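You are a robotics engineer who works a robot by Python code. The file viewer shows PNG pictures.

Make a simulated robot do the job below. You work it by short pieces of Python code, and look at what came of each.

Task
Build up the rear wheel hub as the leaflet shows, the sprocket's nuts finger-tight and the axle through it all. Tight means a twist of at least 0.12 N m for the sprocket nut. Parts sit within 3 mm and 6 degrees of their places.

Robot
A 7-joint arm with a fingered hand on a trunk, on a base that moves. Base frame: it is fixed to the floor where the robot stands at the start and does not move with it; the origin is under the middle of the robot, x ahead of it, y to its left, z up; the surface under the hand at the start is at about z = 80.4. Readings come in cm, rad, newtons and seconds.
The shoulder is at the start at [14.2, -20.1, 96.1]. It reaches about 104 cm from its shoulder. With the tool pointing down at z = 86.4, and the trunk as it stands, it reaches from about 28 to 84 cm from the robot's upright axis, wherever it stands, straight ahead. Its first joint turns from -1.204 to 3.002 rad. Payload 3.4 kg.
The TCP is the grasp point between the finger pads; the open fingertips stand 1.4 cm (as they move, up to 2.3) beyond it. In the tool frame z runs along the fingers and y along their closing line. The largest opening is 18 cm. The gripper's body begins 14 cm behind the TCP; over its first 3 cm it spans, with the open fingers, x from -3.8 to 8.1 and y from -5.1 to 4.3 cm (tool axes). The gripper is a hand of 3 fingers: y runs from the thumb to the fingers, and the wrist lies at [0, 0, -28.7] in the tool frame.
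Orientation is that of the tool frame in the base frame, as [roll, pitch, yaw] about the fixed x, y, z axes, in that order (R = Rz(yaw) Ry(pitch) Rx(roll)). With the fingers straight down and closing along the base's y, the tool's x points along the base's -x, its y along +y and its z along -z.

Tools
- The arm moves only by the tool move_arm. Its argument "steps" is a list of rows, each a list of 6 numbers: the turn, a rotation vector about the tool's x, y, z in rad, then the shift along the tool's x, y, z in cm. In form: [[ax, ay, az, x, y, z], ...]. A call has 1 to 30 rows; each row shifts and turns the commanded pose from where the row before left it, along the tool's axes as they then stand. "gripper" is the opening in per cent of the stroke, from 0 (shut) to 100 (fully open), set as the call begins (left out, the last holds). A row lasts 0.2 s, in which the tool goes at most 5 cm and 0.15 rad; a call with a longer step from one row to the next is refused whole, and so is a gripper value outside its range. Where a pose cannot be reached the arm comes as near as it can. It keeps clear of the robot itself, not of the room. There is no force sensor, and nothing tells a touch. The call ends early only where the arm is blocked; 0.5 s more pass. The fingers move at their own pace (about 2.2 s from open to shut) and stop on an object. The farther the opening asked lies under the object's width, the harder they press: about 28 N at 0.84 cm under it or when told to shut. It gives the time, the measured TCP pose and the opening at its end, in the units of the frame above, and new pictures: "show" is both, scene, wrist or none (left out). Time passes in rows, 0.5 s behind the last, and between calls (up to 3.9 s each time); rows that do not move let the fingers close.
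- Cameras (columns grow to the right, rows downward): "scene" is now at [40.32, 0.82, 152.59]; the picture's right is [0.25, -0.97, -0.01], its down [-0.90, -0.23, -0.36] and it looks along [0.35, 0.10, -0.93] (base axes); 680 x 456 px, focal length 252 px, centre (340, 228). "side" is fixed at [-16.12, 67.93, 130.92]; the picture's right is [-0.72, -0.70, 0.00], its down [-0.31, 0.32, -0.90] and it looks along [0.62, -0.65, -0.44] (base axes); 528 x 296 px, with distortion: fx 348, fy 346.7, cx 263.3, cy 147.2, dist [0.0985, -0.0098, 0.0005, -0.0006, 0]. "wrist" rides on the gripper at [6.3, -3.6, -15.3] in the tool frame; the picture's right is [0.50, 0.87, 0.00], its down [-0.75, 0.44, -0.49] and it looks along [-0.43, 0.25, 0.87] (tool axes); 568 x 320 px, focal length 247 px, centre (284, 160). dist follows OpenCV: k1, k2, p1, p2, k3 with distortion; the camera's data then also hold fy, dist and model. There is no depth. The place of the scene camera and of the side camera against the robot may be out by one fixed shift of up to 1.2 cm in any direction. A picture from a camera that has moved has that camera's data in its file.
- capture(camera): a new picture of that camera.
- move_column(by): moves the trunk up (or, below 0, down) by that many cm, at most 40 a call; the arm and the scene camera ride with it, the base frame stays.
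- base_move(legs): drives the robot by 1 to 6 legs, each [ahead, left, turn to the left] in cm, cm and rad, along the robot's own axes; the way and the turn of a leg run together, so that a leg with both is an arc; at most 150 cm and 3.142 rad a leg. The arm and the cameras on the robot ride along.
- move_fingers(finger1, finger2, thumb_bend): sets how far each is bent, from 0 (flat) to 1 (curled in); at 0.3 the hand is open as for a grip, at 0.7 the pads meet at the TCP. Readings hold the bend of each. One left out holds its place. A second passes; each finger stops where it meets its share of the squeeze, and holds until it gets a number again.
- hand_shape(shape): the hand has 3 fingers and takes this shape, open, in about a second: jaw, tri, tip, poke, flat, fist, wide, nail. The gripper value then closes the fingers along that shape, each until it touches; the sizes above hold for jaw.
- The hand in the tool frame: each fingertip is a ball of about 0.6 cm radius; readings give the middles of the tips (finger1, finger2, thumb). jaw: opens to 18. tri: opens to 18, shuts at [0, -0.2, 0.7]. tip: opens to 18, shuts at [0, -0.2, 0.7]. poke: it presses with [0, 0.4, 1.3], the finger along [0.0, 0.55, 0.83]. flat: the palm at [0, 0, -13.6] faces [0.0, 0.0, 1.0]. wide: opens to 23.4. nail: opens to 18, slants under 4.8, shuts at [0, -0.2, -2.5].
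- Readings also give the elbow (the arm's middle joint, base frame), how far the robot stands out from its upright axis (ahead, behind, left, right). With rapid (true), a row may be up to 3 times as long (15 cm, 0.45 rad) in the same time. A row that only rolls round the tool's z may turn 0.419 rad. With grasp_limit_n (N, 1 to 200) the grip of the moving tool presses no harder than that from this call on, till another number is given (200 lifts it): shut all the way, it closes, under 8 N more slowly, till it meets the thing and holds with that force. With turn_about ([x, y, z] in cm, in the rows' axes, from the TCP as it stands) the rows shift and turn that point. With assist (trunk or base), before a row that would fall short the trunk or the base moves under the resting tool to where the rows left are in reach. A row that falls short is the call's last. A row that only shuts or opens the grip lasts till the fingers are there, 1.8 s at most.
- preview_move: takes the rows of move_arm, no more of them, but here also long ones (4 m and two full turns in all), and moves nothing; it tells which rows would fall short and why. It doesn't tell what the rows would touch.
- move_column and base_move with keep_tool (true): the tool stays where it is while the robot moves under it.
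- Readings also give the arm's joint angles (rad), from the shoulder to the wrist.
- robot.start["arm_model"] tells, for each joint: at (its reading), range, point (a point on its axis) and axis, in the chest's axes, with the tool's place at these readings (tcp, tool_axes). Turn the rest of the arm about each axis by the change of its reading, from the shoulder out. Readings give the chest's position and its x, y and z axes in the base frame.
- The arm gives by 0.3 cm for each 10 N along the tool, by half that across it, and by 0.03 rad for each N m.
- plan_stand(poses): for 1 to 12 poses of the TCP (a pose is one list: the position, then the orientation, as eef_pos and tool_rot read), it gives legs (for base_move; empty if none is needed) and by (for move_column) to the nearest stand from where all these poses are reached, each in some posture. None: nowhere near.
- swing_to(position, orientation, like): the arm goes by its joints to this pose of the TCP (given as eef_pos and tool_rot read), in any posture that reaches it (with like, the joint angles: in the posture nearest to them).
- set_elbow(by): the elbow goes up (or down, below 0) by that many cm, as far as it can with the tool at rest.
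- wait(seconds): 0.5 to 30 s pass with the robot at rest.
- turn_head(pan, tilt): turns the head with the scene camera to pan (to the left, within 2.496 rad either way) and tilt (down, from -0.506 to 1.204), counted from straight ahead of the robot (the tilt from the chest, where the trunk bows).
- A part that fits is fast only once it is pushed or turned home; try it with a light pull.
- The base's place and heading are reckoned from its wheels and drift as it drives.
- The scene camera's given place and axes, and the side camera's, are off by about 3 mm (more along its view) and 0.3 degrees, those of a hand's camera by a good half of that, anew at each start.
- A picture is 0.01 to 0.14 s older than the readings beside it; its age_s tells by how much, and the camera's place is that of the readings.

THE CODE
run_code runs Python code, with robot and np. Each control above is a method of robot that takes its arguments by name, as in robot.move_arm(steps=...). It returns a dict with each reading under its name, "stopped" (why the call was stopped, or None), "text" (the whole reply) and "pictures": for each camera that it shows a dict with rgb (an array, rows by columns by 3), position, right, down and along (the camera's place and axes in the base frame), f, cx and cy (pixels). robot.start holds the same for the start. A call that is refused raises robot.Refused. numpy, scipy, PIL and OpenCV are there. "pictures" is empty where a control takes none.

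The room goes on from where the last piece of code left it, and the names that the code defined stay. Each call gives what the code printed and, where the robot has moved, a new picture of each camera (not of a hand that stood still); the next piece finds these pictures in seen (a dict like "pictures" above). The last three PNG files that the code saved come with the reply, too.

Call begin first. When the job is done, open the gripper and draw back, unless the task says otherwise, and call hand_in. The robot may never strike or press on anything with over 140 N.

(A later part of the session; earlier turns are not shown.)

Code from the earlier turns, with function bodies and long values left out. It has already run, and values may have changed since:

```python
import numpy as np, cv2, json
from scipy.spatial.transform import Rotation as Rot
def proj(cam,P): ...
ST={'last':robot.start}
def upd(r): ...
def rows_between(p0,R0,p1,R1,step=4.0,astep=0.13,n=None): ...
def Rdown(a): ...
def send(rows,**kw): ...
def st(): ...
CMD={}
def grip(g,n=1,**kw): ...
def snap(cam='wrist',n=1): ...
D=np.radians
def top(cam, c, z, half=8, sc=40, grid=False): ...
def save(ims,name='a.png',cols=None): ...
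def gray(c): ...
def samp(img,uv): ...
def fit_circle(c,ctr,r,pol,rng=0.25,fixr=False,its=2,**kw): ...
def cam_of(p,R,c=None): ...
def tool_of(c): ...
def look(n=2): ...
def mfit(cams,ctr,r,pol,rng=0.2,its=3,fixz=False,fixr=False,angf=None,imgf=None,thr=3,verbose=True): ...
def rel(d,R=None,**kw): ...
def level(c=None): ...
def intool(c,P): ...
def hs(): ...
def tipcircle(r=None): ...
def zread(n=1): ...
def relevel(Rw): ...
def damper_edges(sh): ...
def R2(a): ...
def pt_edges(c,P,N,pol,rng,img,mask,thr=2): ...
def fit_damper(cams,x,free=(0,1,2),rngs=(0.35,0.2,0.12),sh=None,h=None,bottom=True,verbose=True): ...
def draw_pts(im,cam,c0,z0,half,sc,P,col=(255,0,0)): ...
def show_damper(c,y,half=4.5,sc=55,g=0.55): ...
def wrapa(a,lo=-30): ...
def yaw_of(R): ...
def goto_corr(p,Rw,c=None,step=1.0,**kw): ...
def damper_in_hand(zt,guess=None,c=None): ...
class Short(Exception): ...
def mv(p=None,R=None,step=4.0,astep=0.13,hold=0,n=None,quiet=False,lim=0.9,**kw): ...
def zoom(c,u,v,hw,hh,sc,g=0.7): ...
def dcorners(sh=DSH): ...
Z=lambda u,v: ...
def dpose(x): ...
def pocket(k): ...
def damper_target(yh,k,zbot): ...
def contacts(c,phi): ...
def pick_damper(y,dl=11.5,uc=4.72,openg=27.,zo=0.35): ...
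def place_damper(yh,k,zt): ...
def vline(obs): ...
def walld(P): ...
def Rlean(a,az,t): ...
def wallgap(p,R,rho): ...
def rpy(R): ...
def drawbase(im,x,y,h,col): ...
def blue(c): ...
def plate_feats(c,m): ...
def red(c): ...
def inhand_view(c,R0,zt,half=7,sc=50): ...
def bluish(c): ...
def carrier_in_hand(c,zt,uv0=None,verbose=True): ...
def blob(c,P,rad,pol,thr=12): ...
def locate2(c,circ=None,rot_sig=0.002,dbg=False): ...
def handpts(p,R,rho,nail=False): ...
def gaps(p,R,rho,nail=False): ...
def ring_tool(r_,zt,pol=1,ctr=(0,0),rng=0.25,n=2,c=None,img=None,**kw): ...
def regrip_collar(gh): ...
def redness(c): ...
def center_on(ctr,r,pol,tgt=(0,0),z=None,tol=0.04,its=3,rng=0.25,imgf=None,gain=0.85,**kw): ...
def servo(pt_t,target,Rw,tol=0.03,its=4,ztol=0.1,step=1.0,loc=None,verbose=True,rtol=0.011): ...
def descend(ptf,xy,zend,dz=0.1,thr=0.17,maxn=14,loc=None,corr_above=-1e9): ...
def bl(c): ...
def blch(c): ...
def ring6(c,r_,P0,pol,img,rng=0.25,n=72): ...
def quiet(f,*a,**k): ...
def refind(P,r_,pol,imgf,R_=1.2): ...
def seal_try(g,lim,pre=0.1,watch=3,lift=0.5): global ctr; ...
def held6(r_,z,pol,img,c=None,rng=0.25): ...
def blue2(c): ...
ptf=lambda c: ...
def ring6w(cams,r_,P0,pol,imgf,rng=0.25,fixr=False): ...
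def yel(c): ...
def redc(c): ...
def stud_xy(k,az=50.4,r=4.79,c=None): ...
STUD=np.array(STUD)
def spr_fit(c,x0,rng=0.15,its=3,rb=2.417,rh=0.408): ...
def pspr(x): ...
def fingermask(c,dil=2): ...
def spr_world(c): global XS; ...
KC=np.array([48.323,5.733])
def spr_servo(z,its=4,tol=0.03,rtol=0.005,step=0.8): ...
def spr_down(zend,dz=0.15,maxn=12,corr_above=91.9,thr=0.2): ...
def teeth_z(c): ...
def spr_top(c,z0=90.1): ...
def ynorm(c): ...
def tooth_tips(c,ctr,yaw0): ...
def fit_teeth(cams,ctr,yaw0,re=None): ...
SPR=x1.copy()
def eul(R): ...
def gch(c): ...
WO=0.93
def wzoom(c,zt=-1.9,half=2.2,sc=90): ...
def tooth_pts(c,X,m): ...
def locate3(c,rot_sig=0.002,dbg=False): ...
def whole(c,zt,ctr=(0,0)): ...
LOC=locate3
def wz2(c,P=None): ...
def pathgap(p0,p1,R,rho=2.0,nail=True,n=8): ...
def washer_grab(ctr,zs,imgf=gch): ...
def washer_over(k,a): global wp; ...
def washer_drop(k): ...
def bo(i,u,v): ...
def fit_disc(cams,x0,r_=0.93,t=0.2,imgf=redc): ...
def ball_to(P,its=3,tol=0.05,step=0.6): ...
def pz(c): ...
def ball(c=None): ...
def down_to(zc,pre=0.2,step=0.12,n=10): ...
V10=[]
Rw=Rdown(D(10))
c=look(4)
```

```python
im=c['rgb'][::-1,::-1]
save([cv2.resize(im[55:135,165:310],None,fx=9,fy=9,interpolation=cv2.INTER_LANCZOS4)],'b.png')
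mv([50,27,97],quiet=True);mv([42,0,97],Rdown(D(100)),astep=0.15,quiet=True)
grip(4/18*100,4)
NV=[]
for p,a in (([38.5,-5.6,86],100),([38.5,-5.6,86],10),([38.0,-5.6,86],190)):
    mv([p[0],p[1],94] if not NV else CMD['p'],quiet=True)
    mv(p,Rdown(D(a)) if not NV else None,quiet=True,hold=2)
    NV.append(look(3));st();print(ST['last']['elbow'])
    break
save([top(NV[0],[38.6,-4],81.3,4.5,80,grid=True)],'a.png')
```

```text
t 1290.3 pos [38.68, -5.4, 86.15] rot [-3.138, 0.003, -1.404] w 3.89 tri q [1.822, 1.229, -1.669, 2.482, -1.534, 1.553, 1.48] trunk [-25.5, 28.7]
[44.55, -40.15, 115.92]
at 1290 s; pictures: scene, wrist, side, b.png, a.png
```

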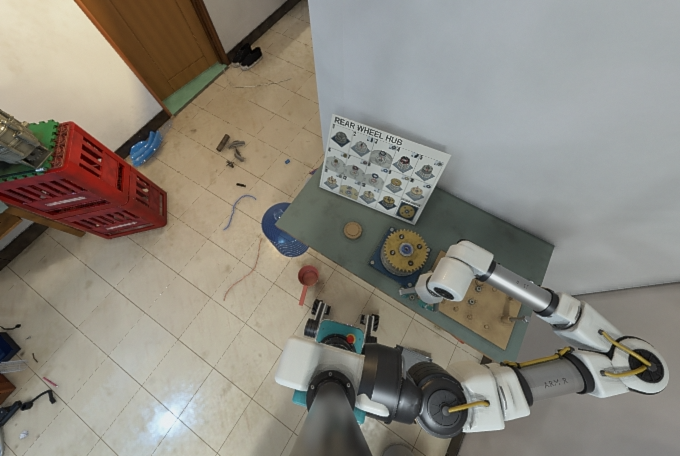

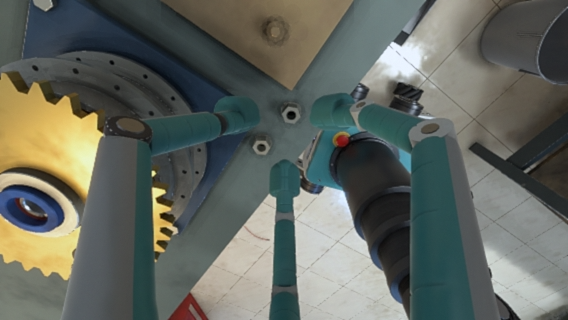

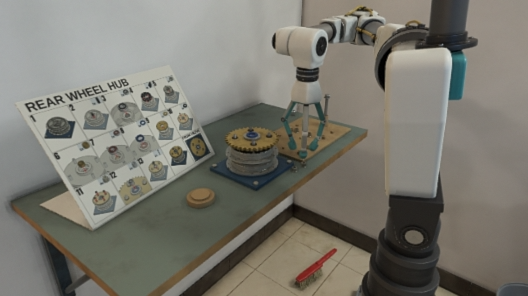

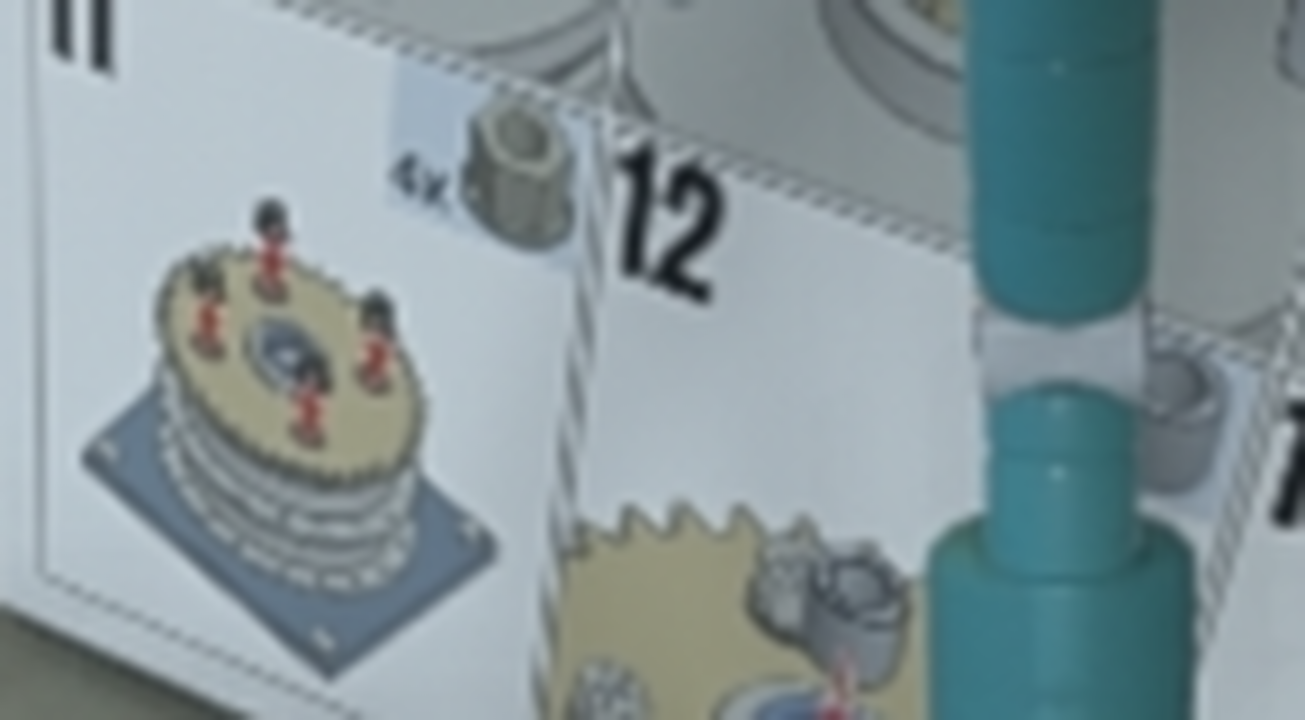

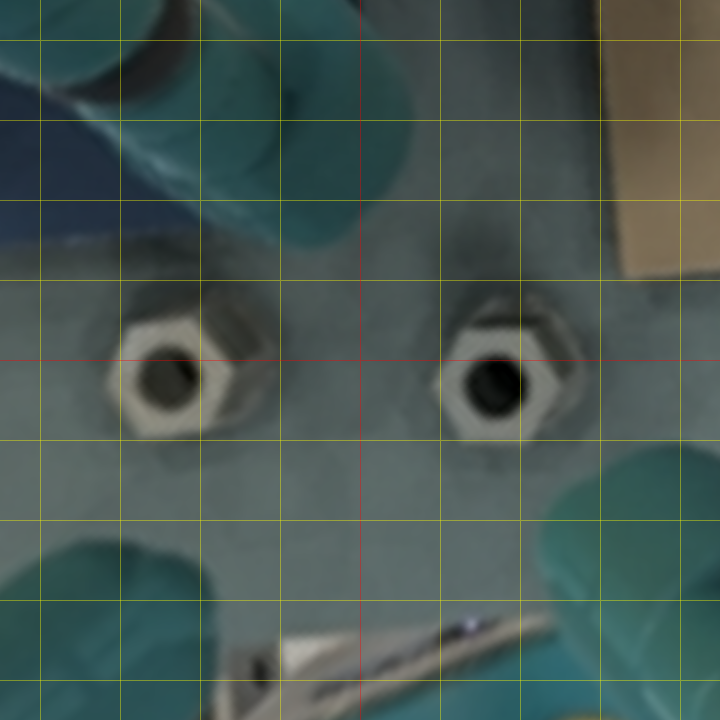

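```python
for a in (200,290):
    mv([38.3,-6.0,86.5],Rdown(D(a)),astep=0.15,quiet=True,hold=2);NV.append(look(3))
def hexfit(c,ctr,ap=0.71,img=None,free=False):
    """direction of a flat's normal (deg, 0..60) of a level hex top"""
    img=gray(c) if img is None else img;a=c['rgb'].astype(np.float32);m=((a[...,1]-a[...,0]>14)&(a[...,2]-a[...,0]>14))
    def score(x):
        th=x[0]+np.arange(6)*np.pi/3;n=np.stack([np.cos(th),np.sin(th),0*th],-1);t=np.stack([-np.sin(th),np.cos(th),0*th],-1);s=np.linspace(-0.36,0.36,7)
        B=np.array([ctr[0]+x[2],ctr[1]+x[3],ctr[2]])+n[:,None]*x[1]+t[:,None]*s[None,:,None]
        u1=proj(c,B-n[:,None]*0.06);u2=proj(c,B+n[:,None]*0.06);ok=~m[np.clip(u2[...,1].astype(int),0,319),np.clip(u2[...,0].astype(int),0,567)]
        g=samp(img,u1)-samp(img,u2);return np.sum(np.sqrt(np.abs(g)+4)*ok)/max(ok.sum(),1)
    th=np.radians(np.arange(0,60,1.0));S=np.array([[score([t,a_,0,0]) for a_ in (np.arange(0.62,0.82,0.02) if free else [ap])] for t in th]);i=np.unravel_index(S.argmax(),S.shape)
    return float(np.degrees(th[i[0]])),(0.62+0.02*i[1] if free else ap),round(float(S.max()/S.min()),2)
NUT={}
for nm,p in (('n1',[38.4,-1.6,81.3]),('n2',[38.3,-5.7,81.3])):
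    cs=[];O=[]
    for c in NV:
        b=blob(c,p,0.62,-1)
        print(nm,b)
    x=mfit(NV,p,0.4,1,0.25);NUT[nm]=x
    print([hexfit(c,x[:3],free=True) for c in NV])
save([top(c,[38.6,-4],81.3,4,62) for c in NV],'a.png')
```

```text
n1 [261.488 147.681]
n1 [250.404  75.507]
n1 [325.066  81.099]
[38.375 -1.619 81.34   0.4  ] n [72, 61, 72] med 0.011
[(7.0, np.float64(0.7), 1.56), (13.0, np.float64(0.62), 1.18), (7.0, np.float64(0.72), 1.64)]
n2 [291.33  115.422]
n2 [282.418 113.607]
n2 [285.937 111.921]
[38.271 -5.714 81.355  0.392] n [72, 64, 72] med 0.01
[(59.00000000000001, np.float64(0.7), 1.71), (2.0, np.float64(0.62), 1.19), (0.0, np.float64(0.7), 1.52)]
at 1296 s; pictures: scene, wrist, side, a.png
```

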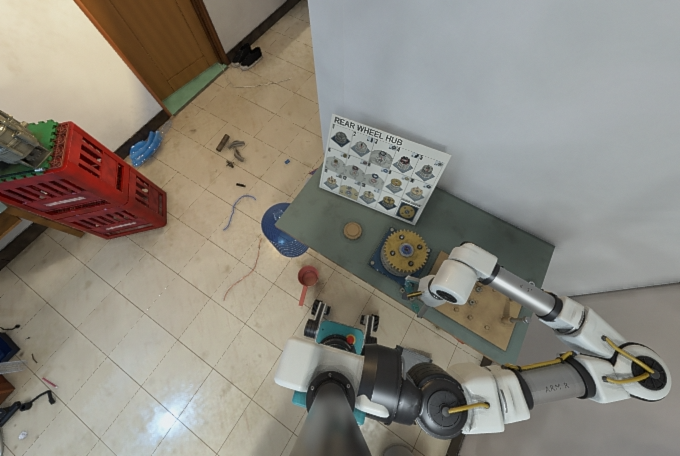

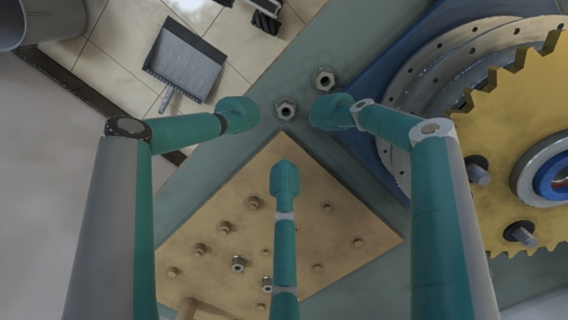

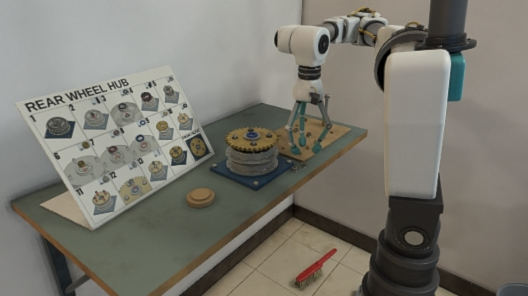

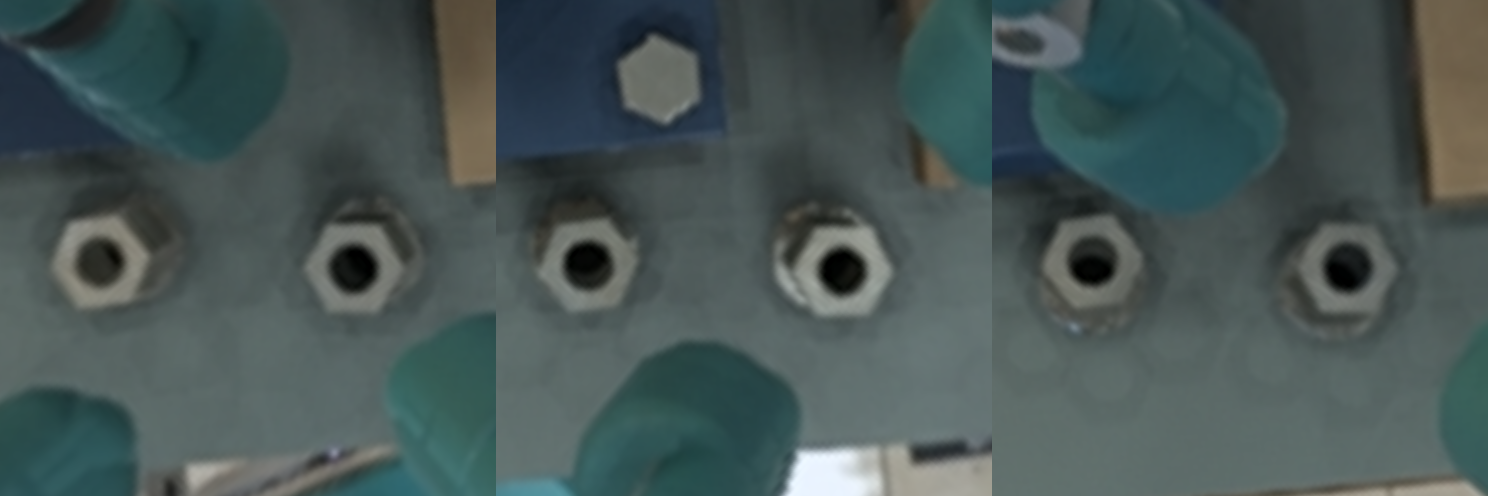

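```python
NH=0.397
def nz(c,zt=0.2,half=2.0,sc=90):
    cc=cam_of(np.zeros(3),Rdown(D(150)),c);return np.clip(255*(top(cc,[0,0],-zt,half,sc)/255.)**0.8*1.15,0,255).astype(np.uint8)
def tealm(c):
    a=c['rgb'].astype(np.float32);return (a[...,1]-a[...,0]>20)&(a[...,2]-a[...,0]>20)
def nut_tool(c,zt,ctr=(0,0),rng=0.25):
    cc=cam_of(np.zeros(3),Rdown(0),c)
    f=fit_circle(cc,[-ctr[0],ctr[1],-zt],NH,1,rng,its=3,img=redc(cc),mask=tealm(cc),n=48)
    if f is None:return None
    return np.array([-f[0][0],f[0][1],zt]),round(f[1],3),round(f[3],3),len(f[2])
Rw=Rdown(D(210));grip(2.5/18*100,3,grasp_limit_n=14)
mv([38.2,-5.9,84],Rw,astep=0.15,quiet=True,hold=2)
c,ctr=center_on(NUT['n2'][:3],NH,1,z=83.0,imgf=redc,rng=0.3,its=2,mask=None)
c,ctr=center_on(ctr,NH,1,z=81.58,imgf=redc,rng=0.25,its=4)
ims=[nz(c)];print(tipcircle(),np.degrees(yaw_of(tool_of(c)[1])))
grip(1.05/18*100,4,grasp_limit_n=14);hs();print(tipcircle())
c=look();zt=tool_of(c)[0][2]-81.35;print(nut_tool(c,zt));ims.append(nz(c))
save(ims,'a.png')
```

```text
obj [38.245 -5.583 81.355] 0.395 tool [38.25  -5.633 84.161] d [-0.008  0.053 -1.161] tilt [1.3 1.  0. ]
  obj [38.315 -5.638 81.355] 0.397 tool [38.436 -5.732 83.111] d [-0.122  0.097  0.   ] tilt [1.6 0.8 0. ]
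  obj [38.314 -5.637 81.355] 0.396 tool [38.436 -5.732 83.111] d [-0.123  0.098 -1.531] tilt [1.6 0.8 0. ]
  obj [38.279 -5.628 81.355] 0.396 tool [38.233 -5.618 81.491] d [ 0.046 -0.01   0.   ] tilt [2.7 0.1 0. ]
  obj [38.278 -5.625 81.355] 0.396 tool [38.226 -5.614 81.474] d [ 0.051 -0.011  0.   ] tilt [2.2 0.6 0. ]
  obj [38.333 -5.611 81.355] 0.397 tool [38.341 -5.604 81.459] d [-0.008 -0.008  0.   ] tilt [2.2 0.6 0. ]
(array([0.029, 0.009, 0.663]), 1.85926663628024) -150.16693132156342
w 1.29 bend [0.68, 0.68, 0.67] tips [[0.94, 0.46, 0.69], [-1.08, 0.55, 0.61], [0.02, -0.95, 0.56]]
(array([-0.087,  0.125,  0.62 ]), 1.0802206296087051)
(array([-0.069,  0.06 ,  0.099]), np.float64(0.401), np.float64(0.003), 48)
at 1305 s; pictures: scene, wrist, side, a.png
```

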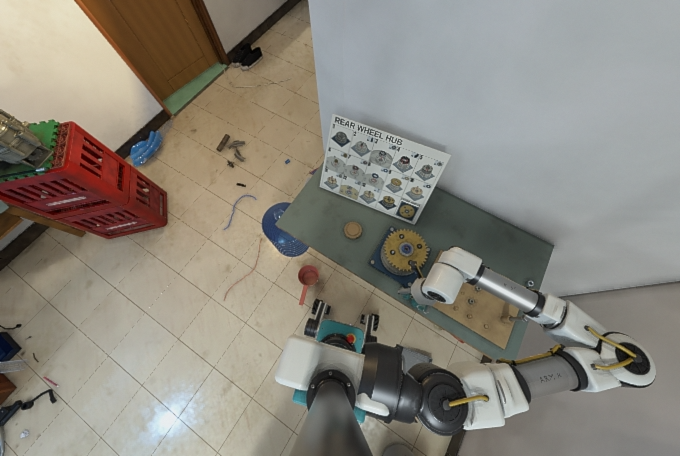

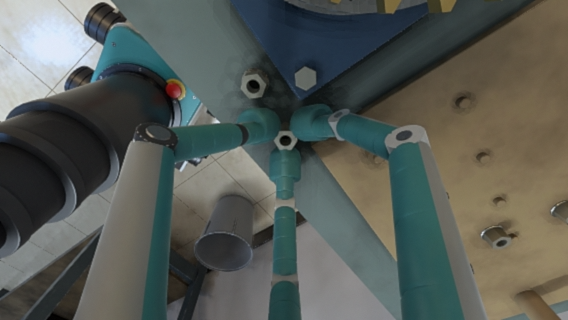

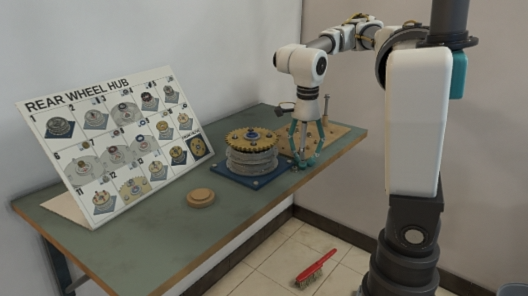

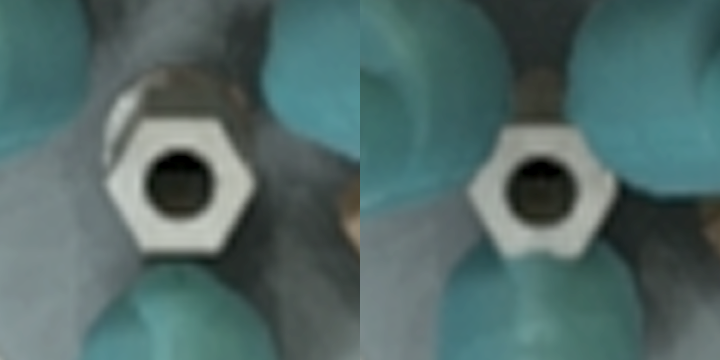

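```python
c0=c
rel([0,0,1.0],step=0.5);c=look(3);print(nut_tool(c,0.1));hs();ims=[nz(c0,0.1,1.5,130),nz(c,0.1,1.5,130)]
mv([38.0,-6.2,96],step=2.0,quiet=True,hold=1);c=look(3);print(nut_tool(c,0.1));ims.append(nz(c,0.1,1.5,130))
k=3
mv(np.r_[STUD[k][:2]-[0.1,0.3],95.5],Rdown(D(285)),step=2.5,astep=0.15,quiet=True,hold=2);st();hs()
c=locate3(snap(n=3),dbg=True);print(nut_tool(c,0.1));ims.append(nz(c,0.1,1.5,130))
save(ims,'a.png')
```

```text
(array([-0.066,  0.056,  0.1  ]), np.float64(0.408), np.float64(0.004), 48)
w 1.29 bend [0.68, 0.68, 0.67] tips [[0.94, 0.46, 0.69], [-1.08, 0.55, 0.61], [0.02, -0.95, 0.56]]
(array([-0.048,  0.049,  0.1  ]), np.float64(0.425), np.float64(0.007), 40)
t 1310.6 pos [52.04, 2.68, 95.83] rot [-3.141, -0.001, 1.825] w 1.27 tri q [1.927, 0.97, -1.536, 1.979, -1.372, 1.723, -1.976] trunk [-25.4, 28.8]
w 1.27 bend [0.68, 0.68, 0.67] tips [[0.99, 0.48, 0.69], [-1.01, 0.59, 0.65], [0.02, -0.95, 0.56]]
n 11 1 [48, 48] med 0.36 [-0.014  0.045  0.113] [-0.3  1.4  0.2]
(array([-0.067,  0.074,  0.1  ]), np.float64(0.397), np.float64(0.007), 40)
at 1311 s; pictures: scene, wrist, side, a.png
```

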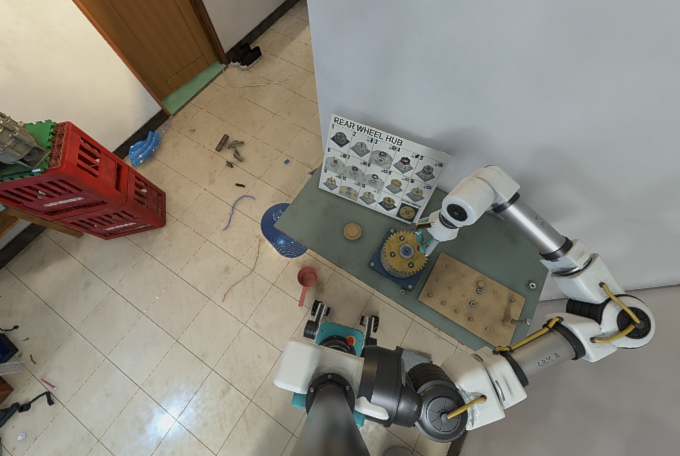

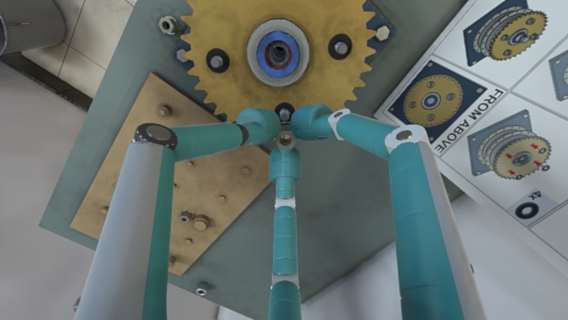

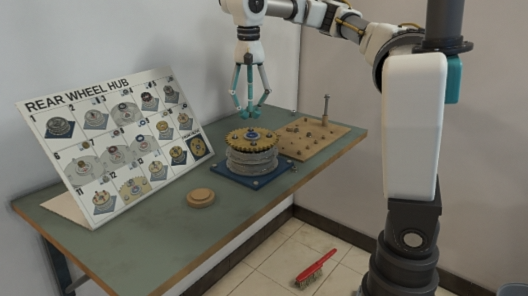

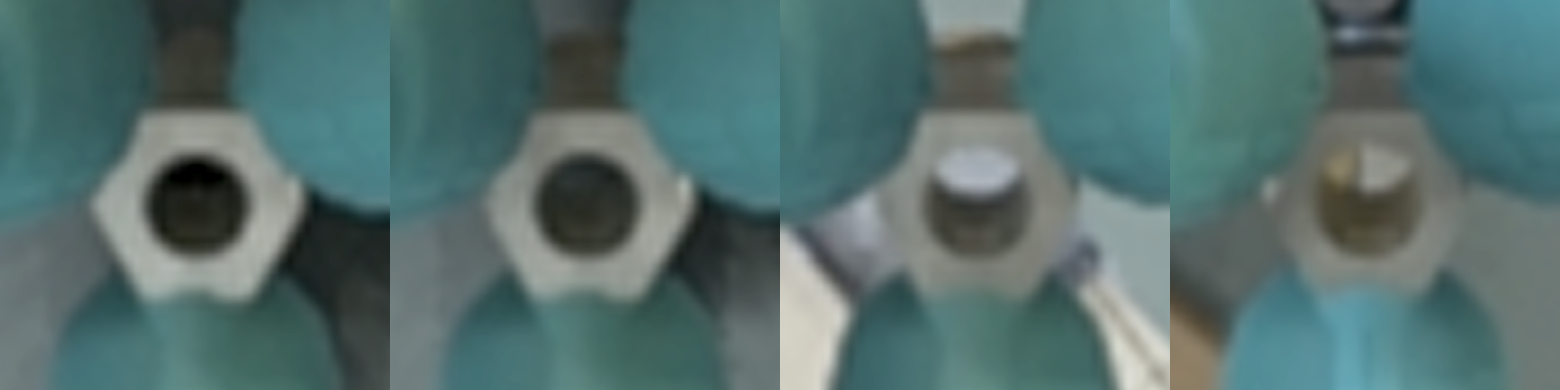

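```python
Rw=Rdown(D(325));mv(CMD['p'],Rw,astep=0.15,quiet=True,hold=1)
c=locate3(snap(n=2));h=nut_tool(c,0.1);print(h);npt=h[0]
c=servo(npt,np.r_[STUD[k][:2],93.15],Rw,tol=0.03,its=5,rtol=0.006)
ims=[nz(c,0.1,1.5,100)]
def nut_down(zend,dz=0.12,maxn=14,thr=0.2,corr_above=92.5):
    lag=[];Z=[]
    for i in range(maxn):
        c=LOC(snap(n=1));p,R=tool_of(c);h=nut_tool(c,npt[2],npt[:2],0.15);q=npt if h is None or h[3]<20 else h[0]
        P=p+R@q;d=np.r_[STUD[k][:2]-P[:2],0];lag.append(p[2]-CMD['p'][2]);Z.append(p[2]);ims.append(nz(c,0.1,1.5,100))
        print('  P',P,'d',d[:2],'in hand',q[:2],'lag',round(lag[-1]-min(lag),2))
        if P[2]<zend or (len(lag)>2 and lag[-1]-min(lag)>thr and Z[-3]-Z[-1]<dz*0.9):break
        rel(np.clip(d*0.6,-0.06,0.06)*(P[2]>corr_above)+[0,0,-dz],hold=1)
    return c
c=nut_down(91.6)
save(ims,'a.png',cols=5)
```

```text
(array([-0.041,  0.063,  0.1  ]), np.float64(0.419), np.float64(0.004), 48)
  at [52.153  2.648 95.742] d [-0.141  0.029 -2.592] rot [ 0.3 -0.7  9.1]
  at [52.085  2.643 93.196] d [-0.072  0.033 -0.046] rot [ 0.1 -0.3 -0.8]
  at [52.022  2.677 93.14 ] d [-0.009 -0.001  0.01 ] rot [-0.3 -0.4  0.1]
  P [52.022  2.676 93.138] d [-0.009  0.   ] in hand [-0.042  0.061] lag 0.0
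  P [51.953  2.717 92.994] d [ 0.06  -0.041] in hand [-0.049  0.066] lag 0.0
  P [51.955  2.649 92.979] d [0.058 0.027] in hand [-0.048  0.062] lag 0.11
  P [52.034  2.657 92.849] d [-0.021  0.02 ] in hand [-0.046  0.063] lag 0.1
  P [52.062  2.746 92.724] d [-0.049 -0.069] in hand [-0.048  0.065] lag 0.09
  P [51.971  2.653 92.593] d [0.041 0.023] in hand [-0.043  0.06 ] lag 0.08
  P [51.927  2.666 92.45 ] d [0.085 0.01 ] in hand [-0.008  0.009] lag 0.06
  P [51.918  2.625 92.322] d [0.095 0.052] in hand [-0.019  0.005] lag 0.05
  P [51.986  2.641 92.215] d [0.027 0.035] in hand [-0.026  0.01 ] lag 0.06
  P [52.004  2.665 92.108] d [0.009 0.012] in hand [-0.038  0.025] lag 0.07
  P [52.011  2.668 92.088] d [0.001 0.009] in hand [-0.049  0.04 ] lag 0.17
  P [52.017  2.664 92.067] d [-0.005  0.013] in hand [-0.066  0.041] lag 0.27
at 1321 s; pictures: scene, wrist, side, a.png
```

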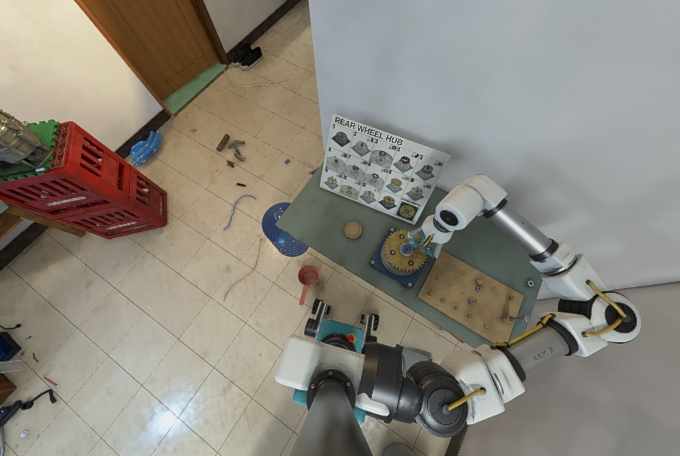

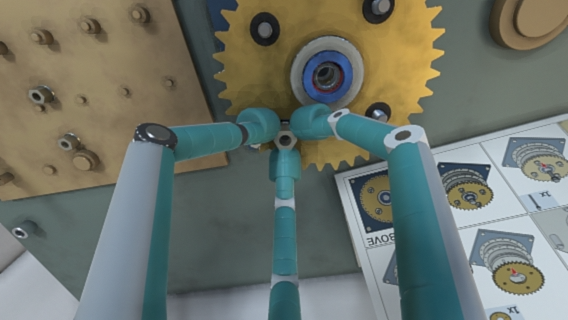

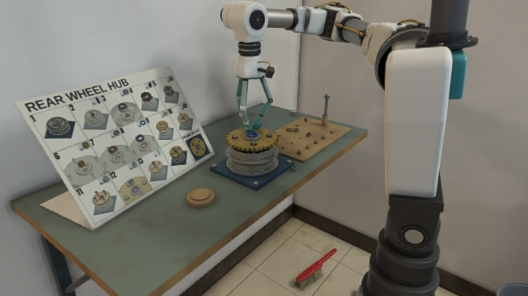

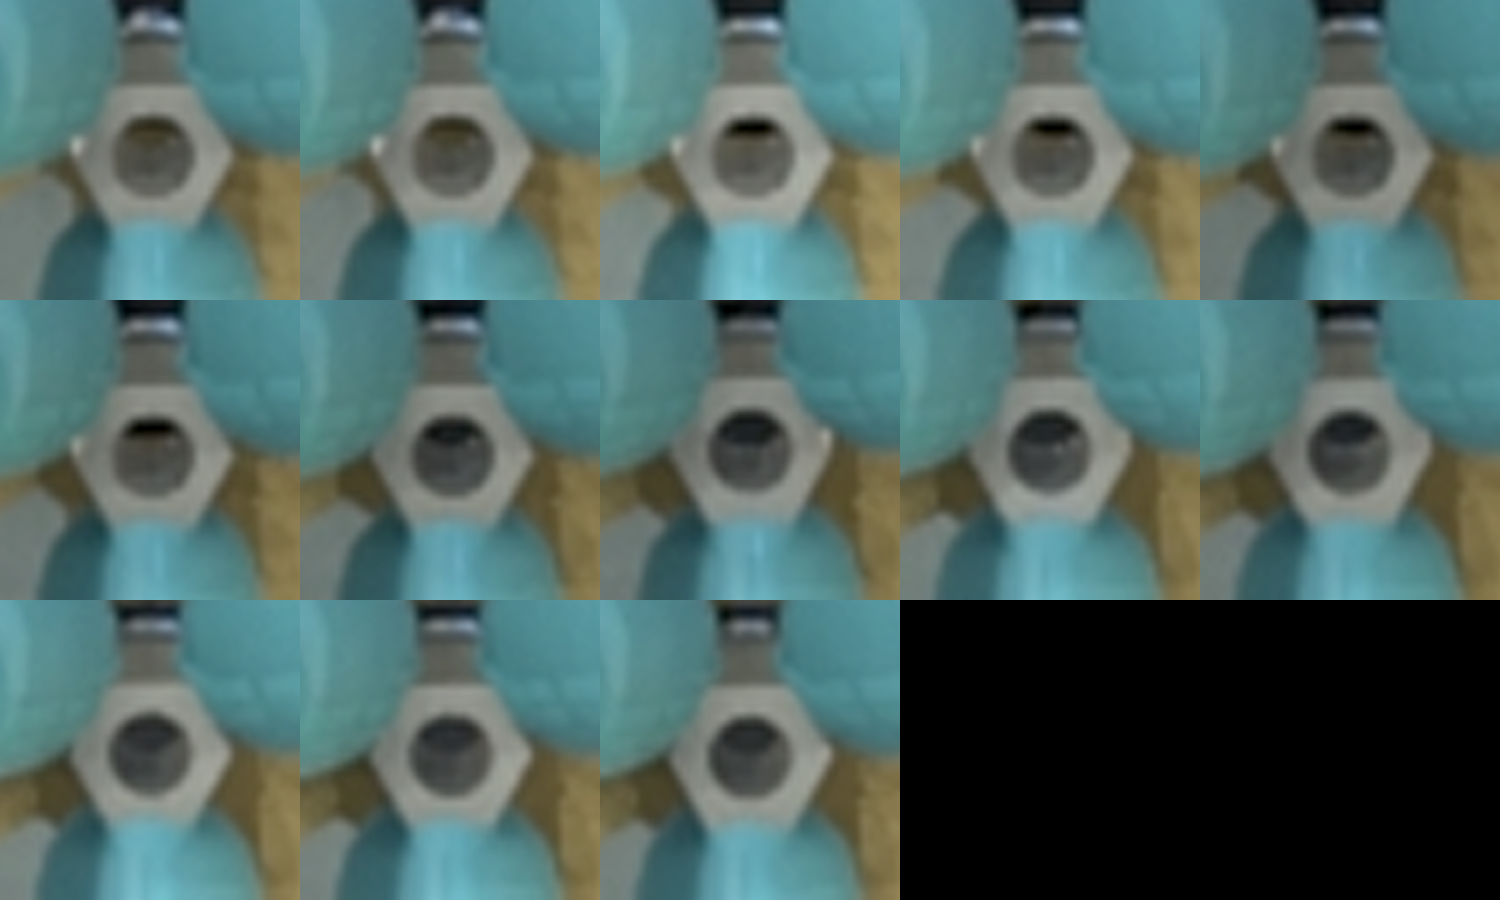

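```python
def hex_tool(c,q):
    cc=cam_of(np.zeros(3),Rdown(0),c);h=hexfit(cc,[-q[0],q[1],-q[2]],0.70);return (h[0]+0)%60
def nut_state(c):
    p,R=tool_of(c);h=nut_tool(c,npt[2],npt[:2],0.2);q=npt if h is None or h[3]<16 else h[0]
    # height of the nut's top from the ray through its hole and the stud's axis
    o=c['position'];d=p+R@q-o;s=((STUD[k][:2]-o[:2])@d[:2])/(d[:2]@d[:2]);zt=o[2]+s*d[2]
    return p,R,q,zt,hex_tool(c,q)
def turn(da,dz=0.0,dxy=(0,0),astep=0.2,hold=1):
    """turn about the vertical through the nut (deg, negative = clockwise from above)"""
    p0,R0=CMD['p'].copy(),CMD['R'].copy();n=int(np.ceil(abs(D(da))/astep));rows=[];pp,RR=p0,R0;piv=p0+R0@npt
    for i in range(1,n+1):
        R1=R0@Rot.from_euler('z',-D(da)*i/n).as_matrix();p1=piv+np.r_[dxy,dz]*i/n-R1@npt
        rows+=rows_between(pp,RR,p1,R1,n=1);pp,RR=p1,R1
    r=send(rows+[[0.]*6]*hold);CMD['p'],CMD['R']=pp,RR
    if r.get('stopped'):print(r['text'][:300]);raise Short('stopped')
    return r
npt=np.array([-0.047,0.063,0.1]);ims=[]
def stroke(total,step=40,pitch=0.125,astep=0.14,gain=0.6):
    global c
    done=0;d=np.zeros(2);log=[]
    while done<total-1e-6:
        s=min(step,total-done);turn(-s,-pitch*s/360,np.clip(d*gain,-0.08,0.08),astep);done+=s
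        c=LOC(snap());p,R,q,zt,hx=nut_state(c);P=p+R@npt;d=STUD[k][:2]-P[:2];a=np.degrees(yaw_of(R))%360
        print(f'a {a:6.1f} (cmd {np.degrees(yaw_of(CMD["R"]))%360:6.1f}) top {P[2]:.3f} ray {zt:.2f} lag {p[2]-CMD["p"][2]:.2f} d {d.round(2)} q {q[:2].round(2)} hex {hx:.0f} w {ST["last"]["width"]} q7 {ST["last"]["joint angles"][6]}')
        ims.append(nz(c,0.1,1.5,80));log.append((a,P[2],hx))
    return log
c=LOC(snap());print(nut_state(c)[2:],tool_of(c)[0][2]-CMD['p'][2])
stroke(300,step=30)
save(ims,'a.png',cols=5)
```

```text
(array([-0.067,  0.04 ,  0.1  ]), np.float64(92.0760296400664), 33.0) 0.617336292813178
a  295.2 (cmd  295.4) top 92.063 ray 92.07 lag 0.62 d [-0.01 -0.02] q [-0.07  0.04] hex 33 w 1.3 q7 -2.157
a  265.5 (cmd  265.4) top 92.053 ray 92.05 lag 0.62 d [-0.02 -0.03] q [-0.07  0.04] hex 31 w 1.29 q7 -1.635
a  235.2 (cmd  235.4) top 92.097 ray 92.06 lag 0.68 d [-0.06  0.01] q [-0.04  0.03] hex 32 w 1.3 q7 -1.112
a  205.5 (cmd  205.4) top 91.952 ray 92.02 lag 0.54 d [0.03 0.02] q [-0.05  0.05] hex 30 w 1.3 q7 -0.593
a  175.5 (cmd  175.4) top 91.961 ray 91.94 lag 0.56 d [0.01 0.05] q [-0.02  0.03] hex 36 w 1.28 q7 -0.065
a  145.4 (cmd  145.4) top 91.931 ray 91.88 lag 0.54 d [-0.01  0.01] q [-0.04  0.04] hex 33 w 1.28 q7 0.457
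a  115.3 (cmd  115.4) top 91.955 ray 91.93 lag 0.58 d [0.03 0.01] q [-0.03  0.03] hex 33 w 1.28 q7 0.981
a   85.2 (cmd   85.4) top 91.882 ray 91.93 lag 0.51 d [0.06 0.  ] q [-0.07  0.01] hex 34 w 1.26 q7 1.503
a   55.4 (cmd   55.4) top 91.897 ray 91.91 lag 0.54 d [ 0.04 -0.01] q [-0.07  0.03] hex 32 w 1.27 q7 2.019
a   25.0 (cmd   25.4) top 91.903 ray 91.93 lag 0.56 d [-0.01 -0.05] q [-0.03  0.02] hex 36 w 1.25 q7 2.548
at 1335 s; pictures: scene, wrist, side, a.png
```

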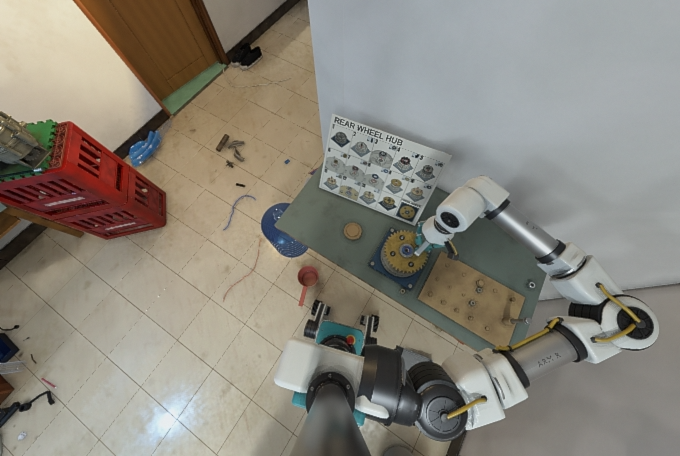

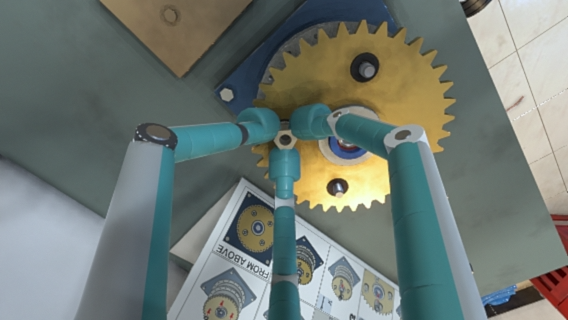

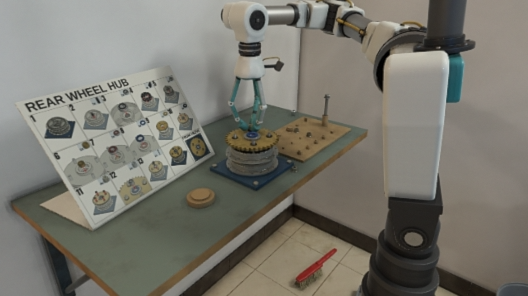

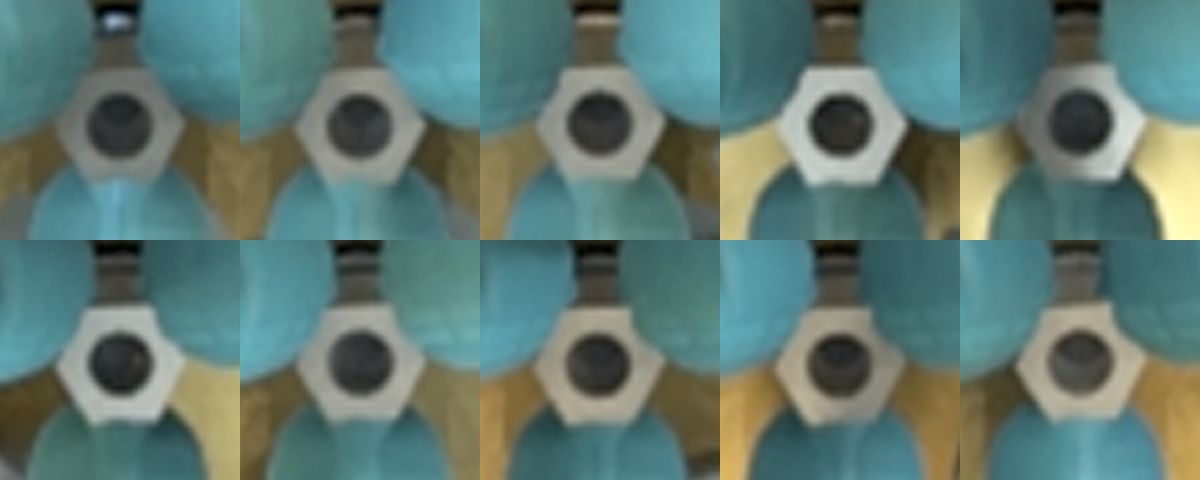

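```python
def regrip(a_start=325,wd=1.05,lim=14,press=0.1,hx=None,ztop=None):
    global c
    grip(2.3/18*100,2);rel([0,0,0.2],hold=1)
    c=LOC(snap(n=2));p,R,q,zt,h=nut_state_free(c,ztop);a=np.degrees(yaw_of(R))%360
    an=a+(h-30);a1=an+60*np.floor((a_start+10-an)/60);print('free: top',round(zt,3),'nut az',round((a+h)%60,1),'-> a',round(a1,1))
    turn(a1-np.degrees(yaw_of(CMD['R']))%360,0,astep=0.3)
    Rw=Rdown(D(a1));c=servo(npt,np.r_[STUD[k][:2],zt],Rw,tol=0.04,its=3,ztol=0.08,rtol=0.012,verbose=False)
    p,R,q,zt2,h=nut_state_free(c,zt);print('   at',p+R@npt,'top',round(zt2,3),'hex',h);ims.append(nz(c,0.1,1.5,80))
    grip(wd/18*100,3,grasp_limit_n=lim)
    if press:rel([0,0,-press],hold=0)
    return (zt+zt2)/2
def nut_state_free(c,zt):
    p,R=tool_of(c)
    for it in range(2):
        f=fit_circle(c,np.r_[STUD[k][:2],zt],NH,1,0.2,its=2,img=redc(c),mask=tealm(c),n=48)
        o=c['position'];d=f[0]-o;s=((STUD[k][:2]-o[:2])@d[:2])/(d[:2]@d[:2]);zt=o[2]+s*d[2]
    P=o+s*d;h=hexfit(c,P,0.70)[0]
    return p,R,intool(c,P),zt,(h-np.degrees(yaw_of(R)))%60
ims=[];z1=regrip(ztop=91.9)
stroke(300,step=30,pitch=0.18)
save(ims,'a.png',cols=6)
```

```text
free: top 91.933 nut az 59.0 -> a 329.0
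   at [52.001  2.656 91.961] top 91.974 hex 30.24955770336021
a  298.9 (cmd  299.0) top 91.909 ray 91.97 lag 0.57 d [0.03 0.  ] q [-0.09  0.1 ] hex 29 w 1.28 q7 -2.211
a  268.9 (cmd  269.0) top 91.902 ray 91.95 lag 0.57 d [-0.04 -0.04] q [-0.11  0.04] hex 33 w 1.34 q7 -1.688
a  238.9 (cmd  239.0) top 91.939 ray 91.95 lag 0.62 d [-0.04 -0.01] q [-0.07  0.05] hex 34 w 1.35 q7 -1.166
a  209.0 (cmd  209.0) top 91.804 ray 91.87 lag 0.51 d [ 0.03 -0.01] q [-0.07  0.07] hex 35 w 1.25 q7 -0.648
a  179.2 (cmd  179.0) top 91.890 ray 91.87 lag 0.61 d [0.05 0.01] q [0.01 0.06] hex 40 w 1.24 q7 -0.129
a  148.8 (cmd  149.0) top 91.833 ray 91.78 lag 0.56 d [0.04 0.  ] q [-0.    0.02] hex 36 w 1.23 q7 0.394
a  119.1 (cmd  119.0) top 91.859 ray 91.82 lag 0.61 d [0.   0.04] q [-0.06  0.03] hex 31 w 1.32 q7 0.913
a   89.5 (cmd   89.0) top 91.810 ray 91.79 lag 0.57 d [-0.02 -0.  ] q [-0.04  0.07] hex 34 w 1.32 q7 1.426
a   59.1 (cmd   59.0) top 91.780 ray 91.81 lag 0.56 d [ 0.02 -0.08] q [0.   0.02] hex 33 w 1.3 q7 1.962
a   28.9 (cmd   29.0) top 91.795 ray 91.81 lag 0.59 d [-0.02  0.  ] q [-0.04  0.07] hex 37 w 1.29 q7 2.489
at 1361 s; pictures: scene, wrist, side, a.png
```

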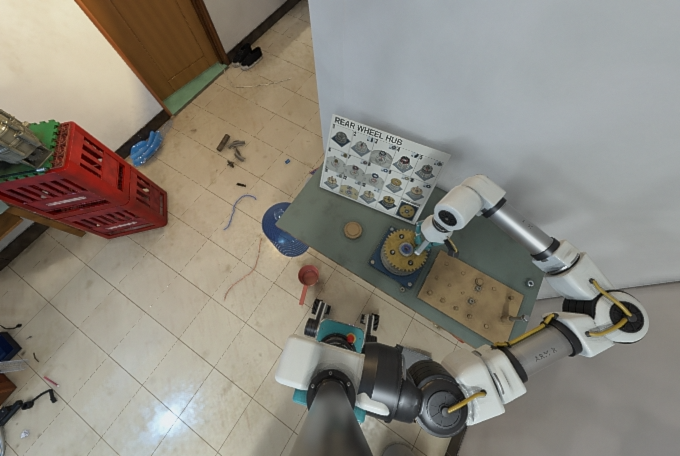

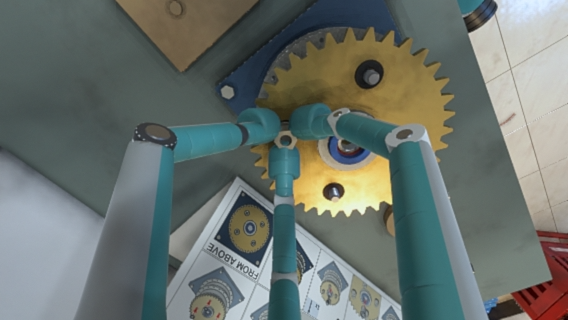

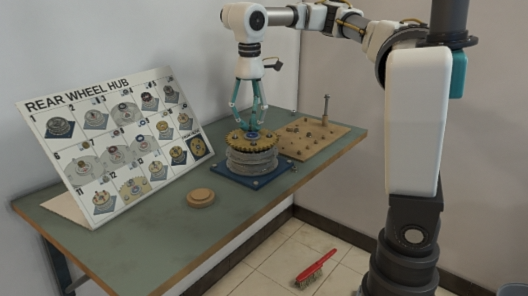

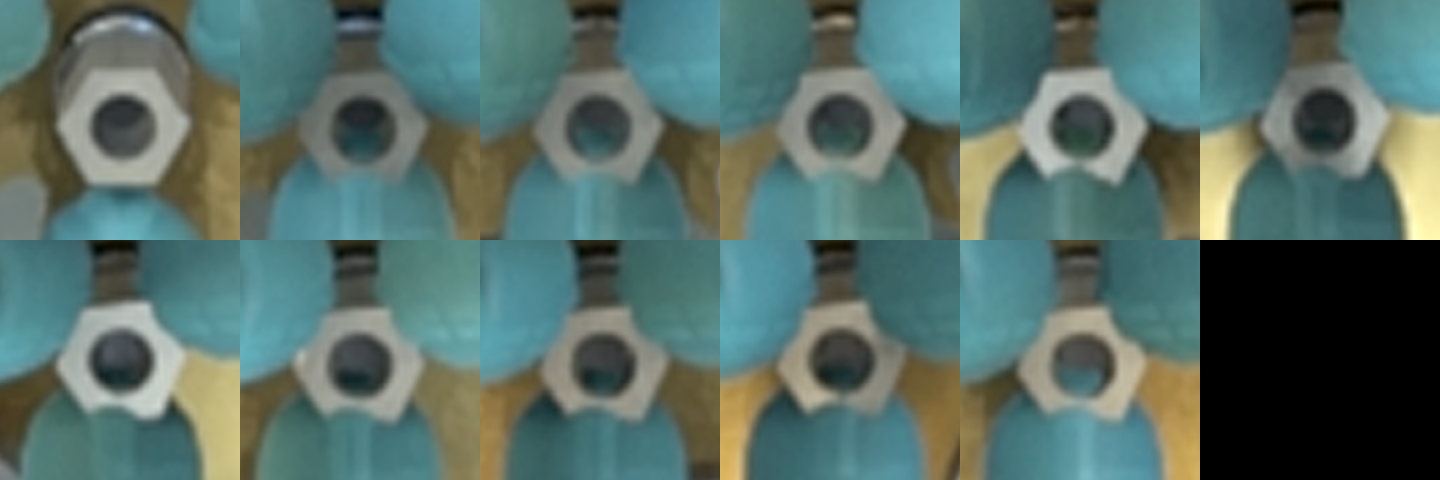

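```python
def stroke(total,step=30,pitch=0.13,astep=0.14,gain=0.6,stop=16):
    global c
    done=0;d=np.zeros(2);log=[];hx0=30
    while done<total-1e-6:
        s=min(step,total-done);turn(-s,-pitch*s/360,np.clip(d*gain,-0.08,0.08),astep);done+=s
        c=LOC(snap());p,R,q,zt,hx=nut_state(c);P=p+R@npt;d=STUD[k][:2]-P[:2];a=np.degrees(yaw_of(R))%360
        hx0=hx0+((hx-hx0+20)%60-20);t=np.array(ST['last']['fingertips'])
        print(f'a {a:6.1f} (cmd {np.degrees(yaw_of(CMD["R"]))%360:6.1f}) top {P[2]:.3f} ray {zt:.2f} lag {p[2]-CMD["p"][2]:.2f} d {d.round(2)} q {q[:2].round(2)} hex {hx0:.0f} w {ST["last"]["width"]} tips az {(np.degrees(np.arctan2(t[:,1]-q[1],t[:,0]-q[0]))%360-[30,150,270]).round(0)} z {t[:,2]}')
        ims.append(nz(c,0.1,1.5,80));log.append((a,P[2],hx0))
        if hx0-30>stop:break
    return log
ims=[];z1=regrip(ztop=91.8)
L=stroke(300,step=20)
save(ims,'a.png',cols=6)
```

```text
free: top 91.8 nut az 5.0 -> a 335.0
   at [52.045  2.694 91.782] top 91.857 hex 28.738211759703653
a  315.2 (cmd  315.0) top 91.820 ray 91.86 lag 0.76 d [-0.06 -0.  ] q [-0.04  0.02] hex 33 w 1.21 tips az [-6. -4.  3.] z [0.66 0.65 0.59]
a  295.1 (cmd  295.0) top 91.814 ray 91.88 lag 0.76 d [-0.08 -0.03] q [-0.07 -0.02] hex 29 w 1.21 tips az [-7. -7.  8.] z [0.59 0.65 0.74]
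a  275.2 (cmd  275.0) top 91.787 ray 91.85 lag 0.74 d [-0.09 -0.01] q [-0.07 -0.01] hex 28 w 1.22 tips az [-6. -7.  2.] z [0.64 0.65 0.59]
a  255.2 (cmd  255.0) top 91.805 ray 91.84 lag 0.77 d [-0.07  0.02] q [-0.06 -0.  ] hex 30 w 1.22 tips az [-1. -6.  1.] z [0.6  0.65 0.59]
a  235.0 (cmd  235.0) top 91.921 ray 91.84 lag 0.89 d [0.03 0.01] q [0.03 0.08] hex 34 w 1.05 tips az [-4.  6.  0.] z [0.64 0.7  0.67]
a  215.1 (cmd  215.0) top 91.822 ray 91.79 lag 0.80 d [0.05 0.04] q [0.02 0.03] hex 39 w 1.05 tips az [-6.  4.  0.] z [0.71 0.7  0.67]
a  195.1 (cmd  195.0) top 91.846 ray 91.81 lag 0.83 d [0.05 0.01] q [0.03 0.07] hex 36 w 1.04 tips az [-5.  5.  0.] z [0.7  0.7  0.67]
a  175.0 (cmd  175.0) top 91.798 ray 91.75 lag 0.79 d [0.04 0.01] q [0.02 0.04] hex 38 w 1.15 tips az [-3.  4.  1.] z [0.67 0.7  0.67]
a  154.9 (cmd  155.0) top 91.808 ray 91.68 lag 0.81 d [0.03 0.02] q [0.03 0.02] hex 40 w 1.02 tips az [-1.  3.  0.] z [0.67 0.7  0.67]
a  134.9 (cmd  135.0) top 91.773 ray 91.70 lag 0.78 d [0.03 0.  ] q [-0.    0.02] hex 40 w 1.2 tips az [-1.  2.  2.] z [0.67 0.7  0.67]
a  114.8 (cmd  115.0) top 91.822 ray 91.69 lag 0.83 d [0.02 0.  ] q [0.02 0.04] hex 40 w 1.04 tips az [-2.  4.  0.] z [0.67 0.7  0.67]
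a   95.1 (cmd   95.0) top 91.776 ray 91.69 lag 0.80 d [-0.01  0.  ] q [-0.01  0.07] hex 43 w 1.13 tips az [-4.  7.  2.] z [0.67 0.7  0.67]
a   75.0 (cmd   75.0) top 91.750 ray 91.70 lag 0.78 d [-0.01 -0.04] q [0.02 0.06] hex 44 w 1.03 tips az [-2.  5.  0.] z [0.67 0.73 0.67]
a   55.2 (cmd   55.0) top 91.757 ray 91.68 lag 0.79 d [-0.03 -0.  ] q [0.01 0.08] hex 46 w 1.03 tips az [-8. -1.  1.] z [0.72 0.65 0.67]
a   34.9 (cmd   35.0) top 91.738 ray 91.68 lag 0.78 d [-0.05  0.03] q [-0.01  0.09] hex 44 w 1.22 tips az [-4.  3. -0.] z [0.7  0.68 0.57]
at 1392 s; pictures: scene, wrist, side, a.png
```

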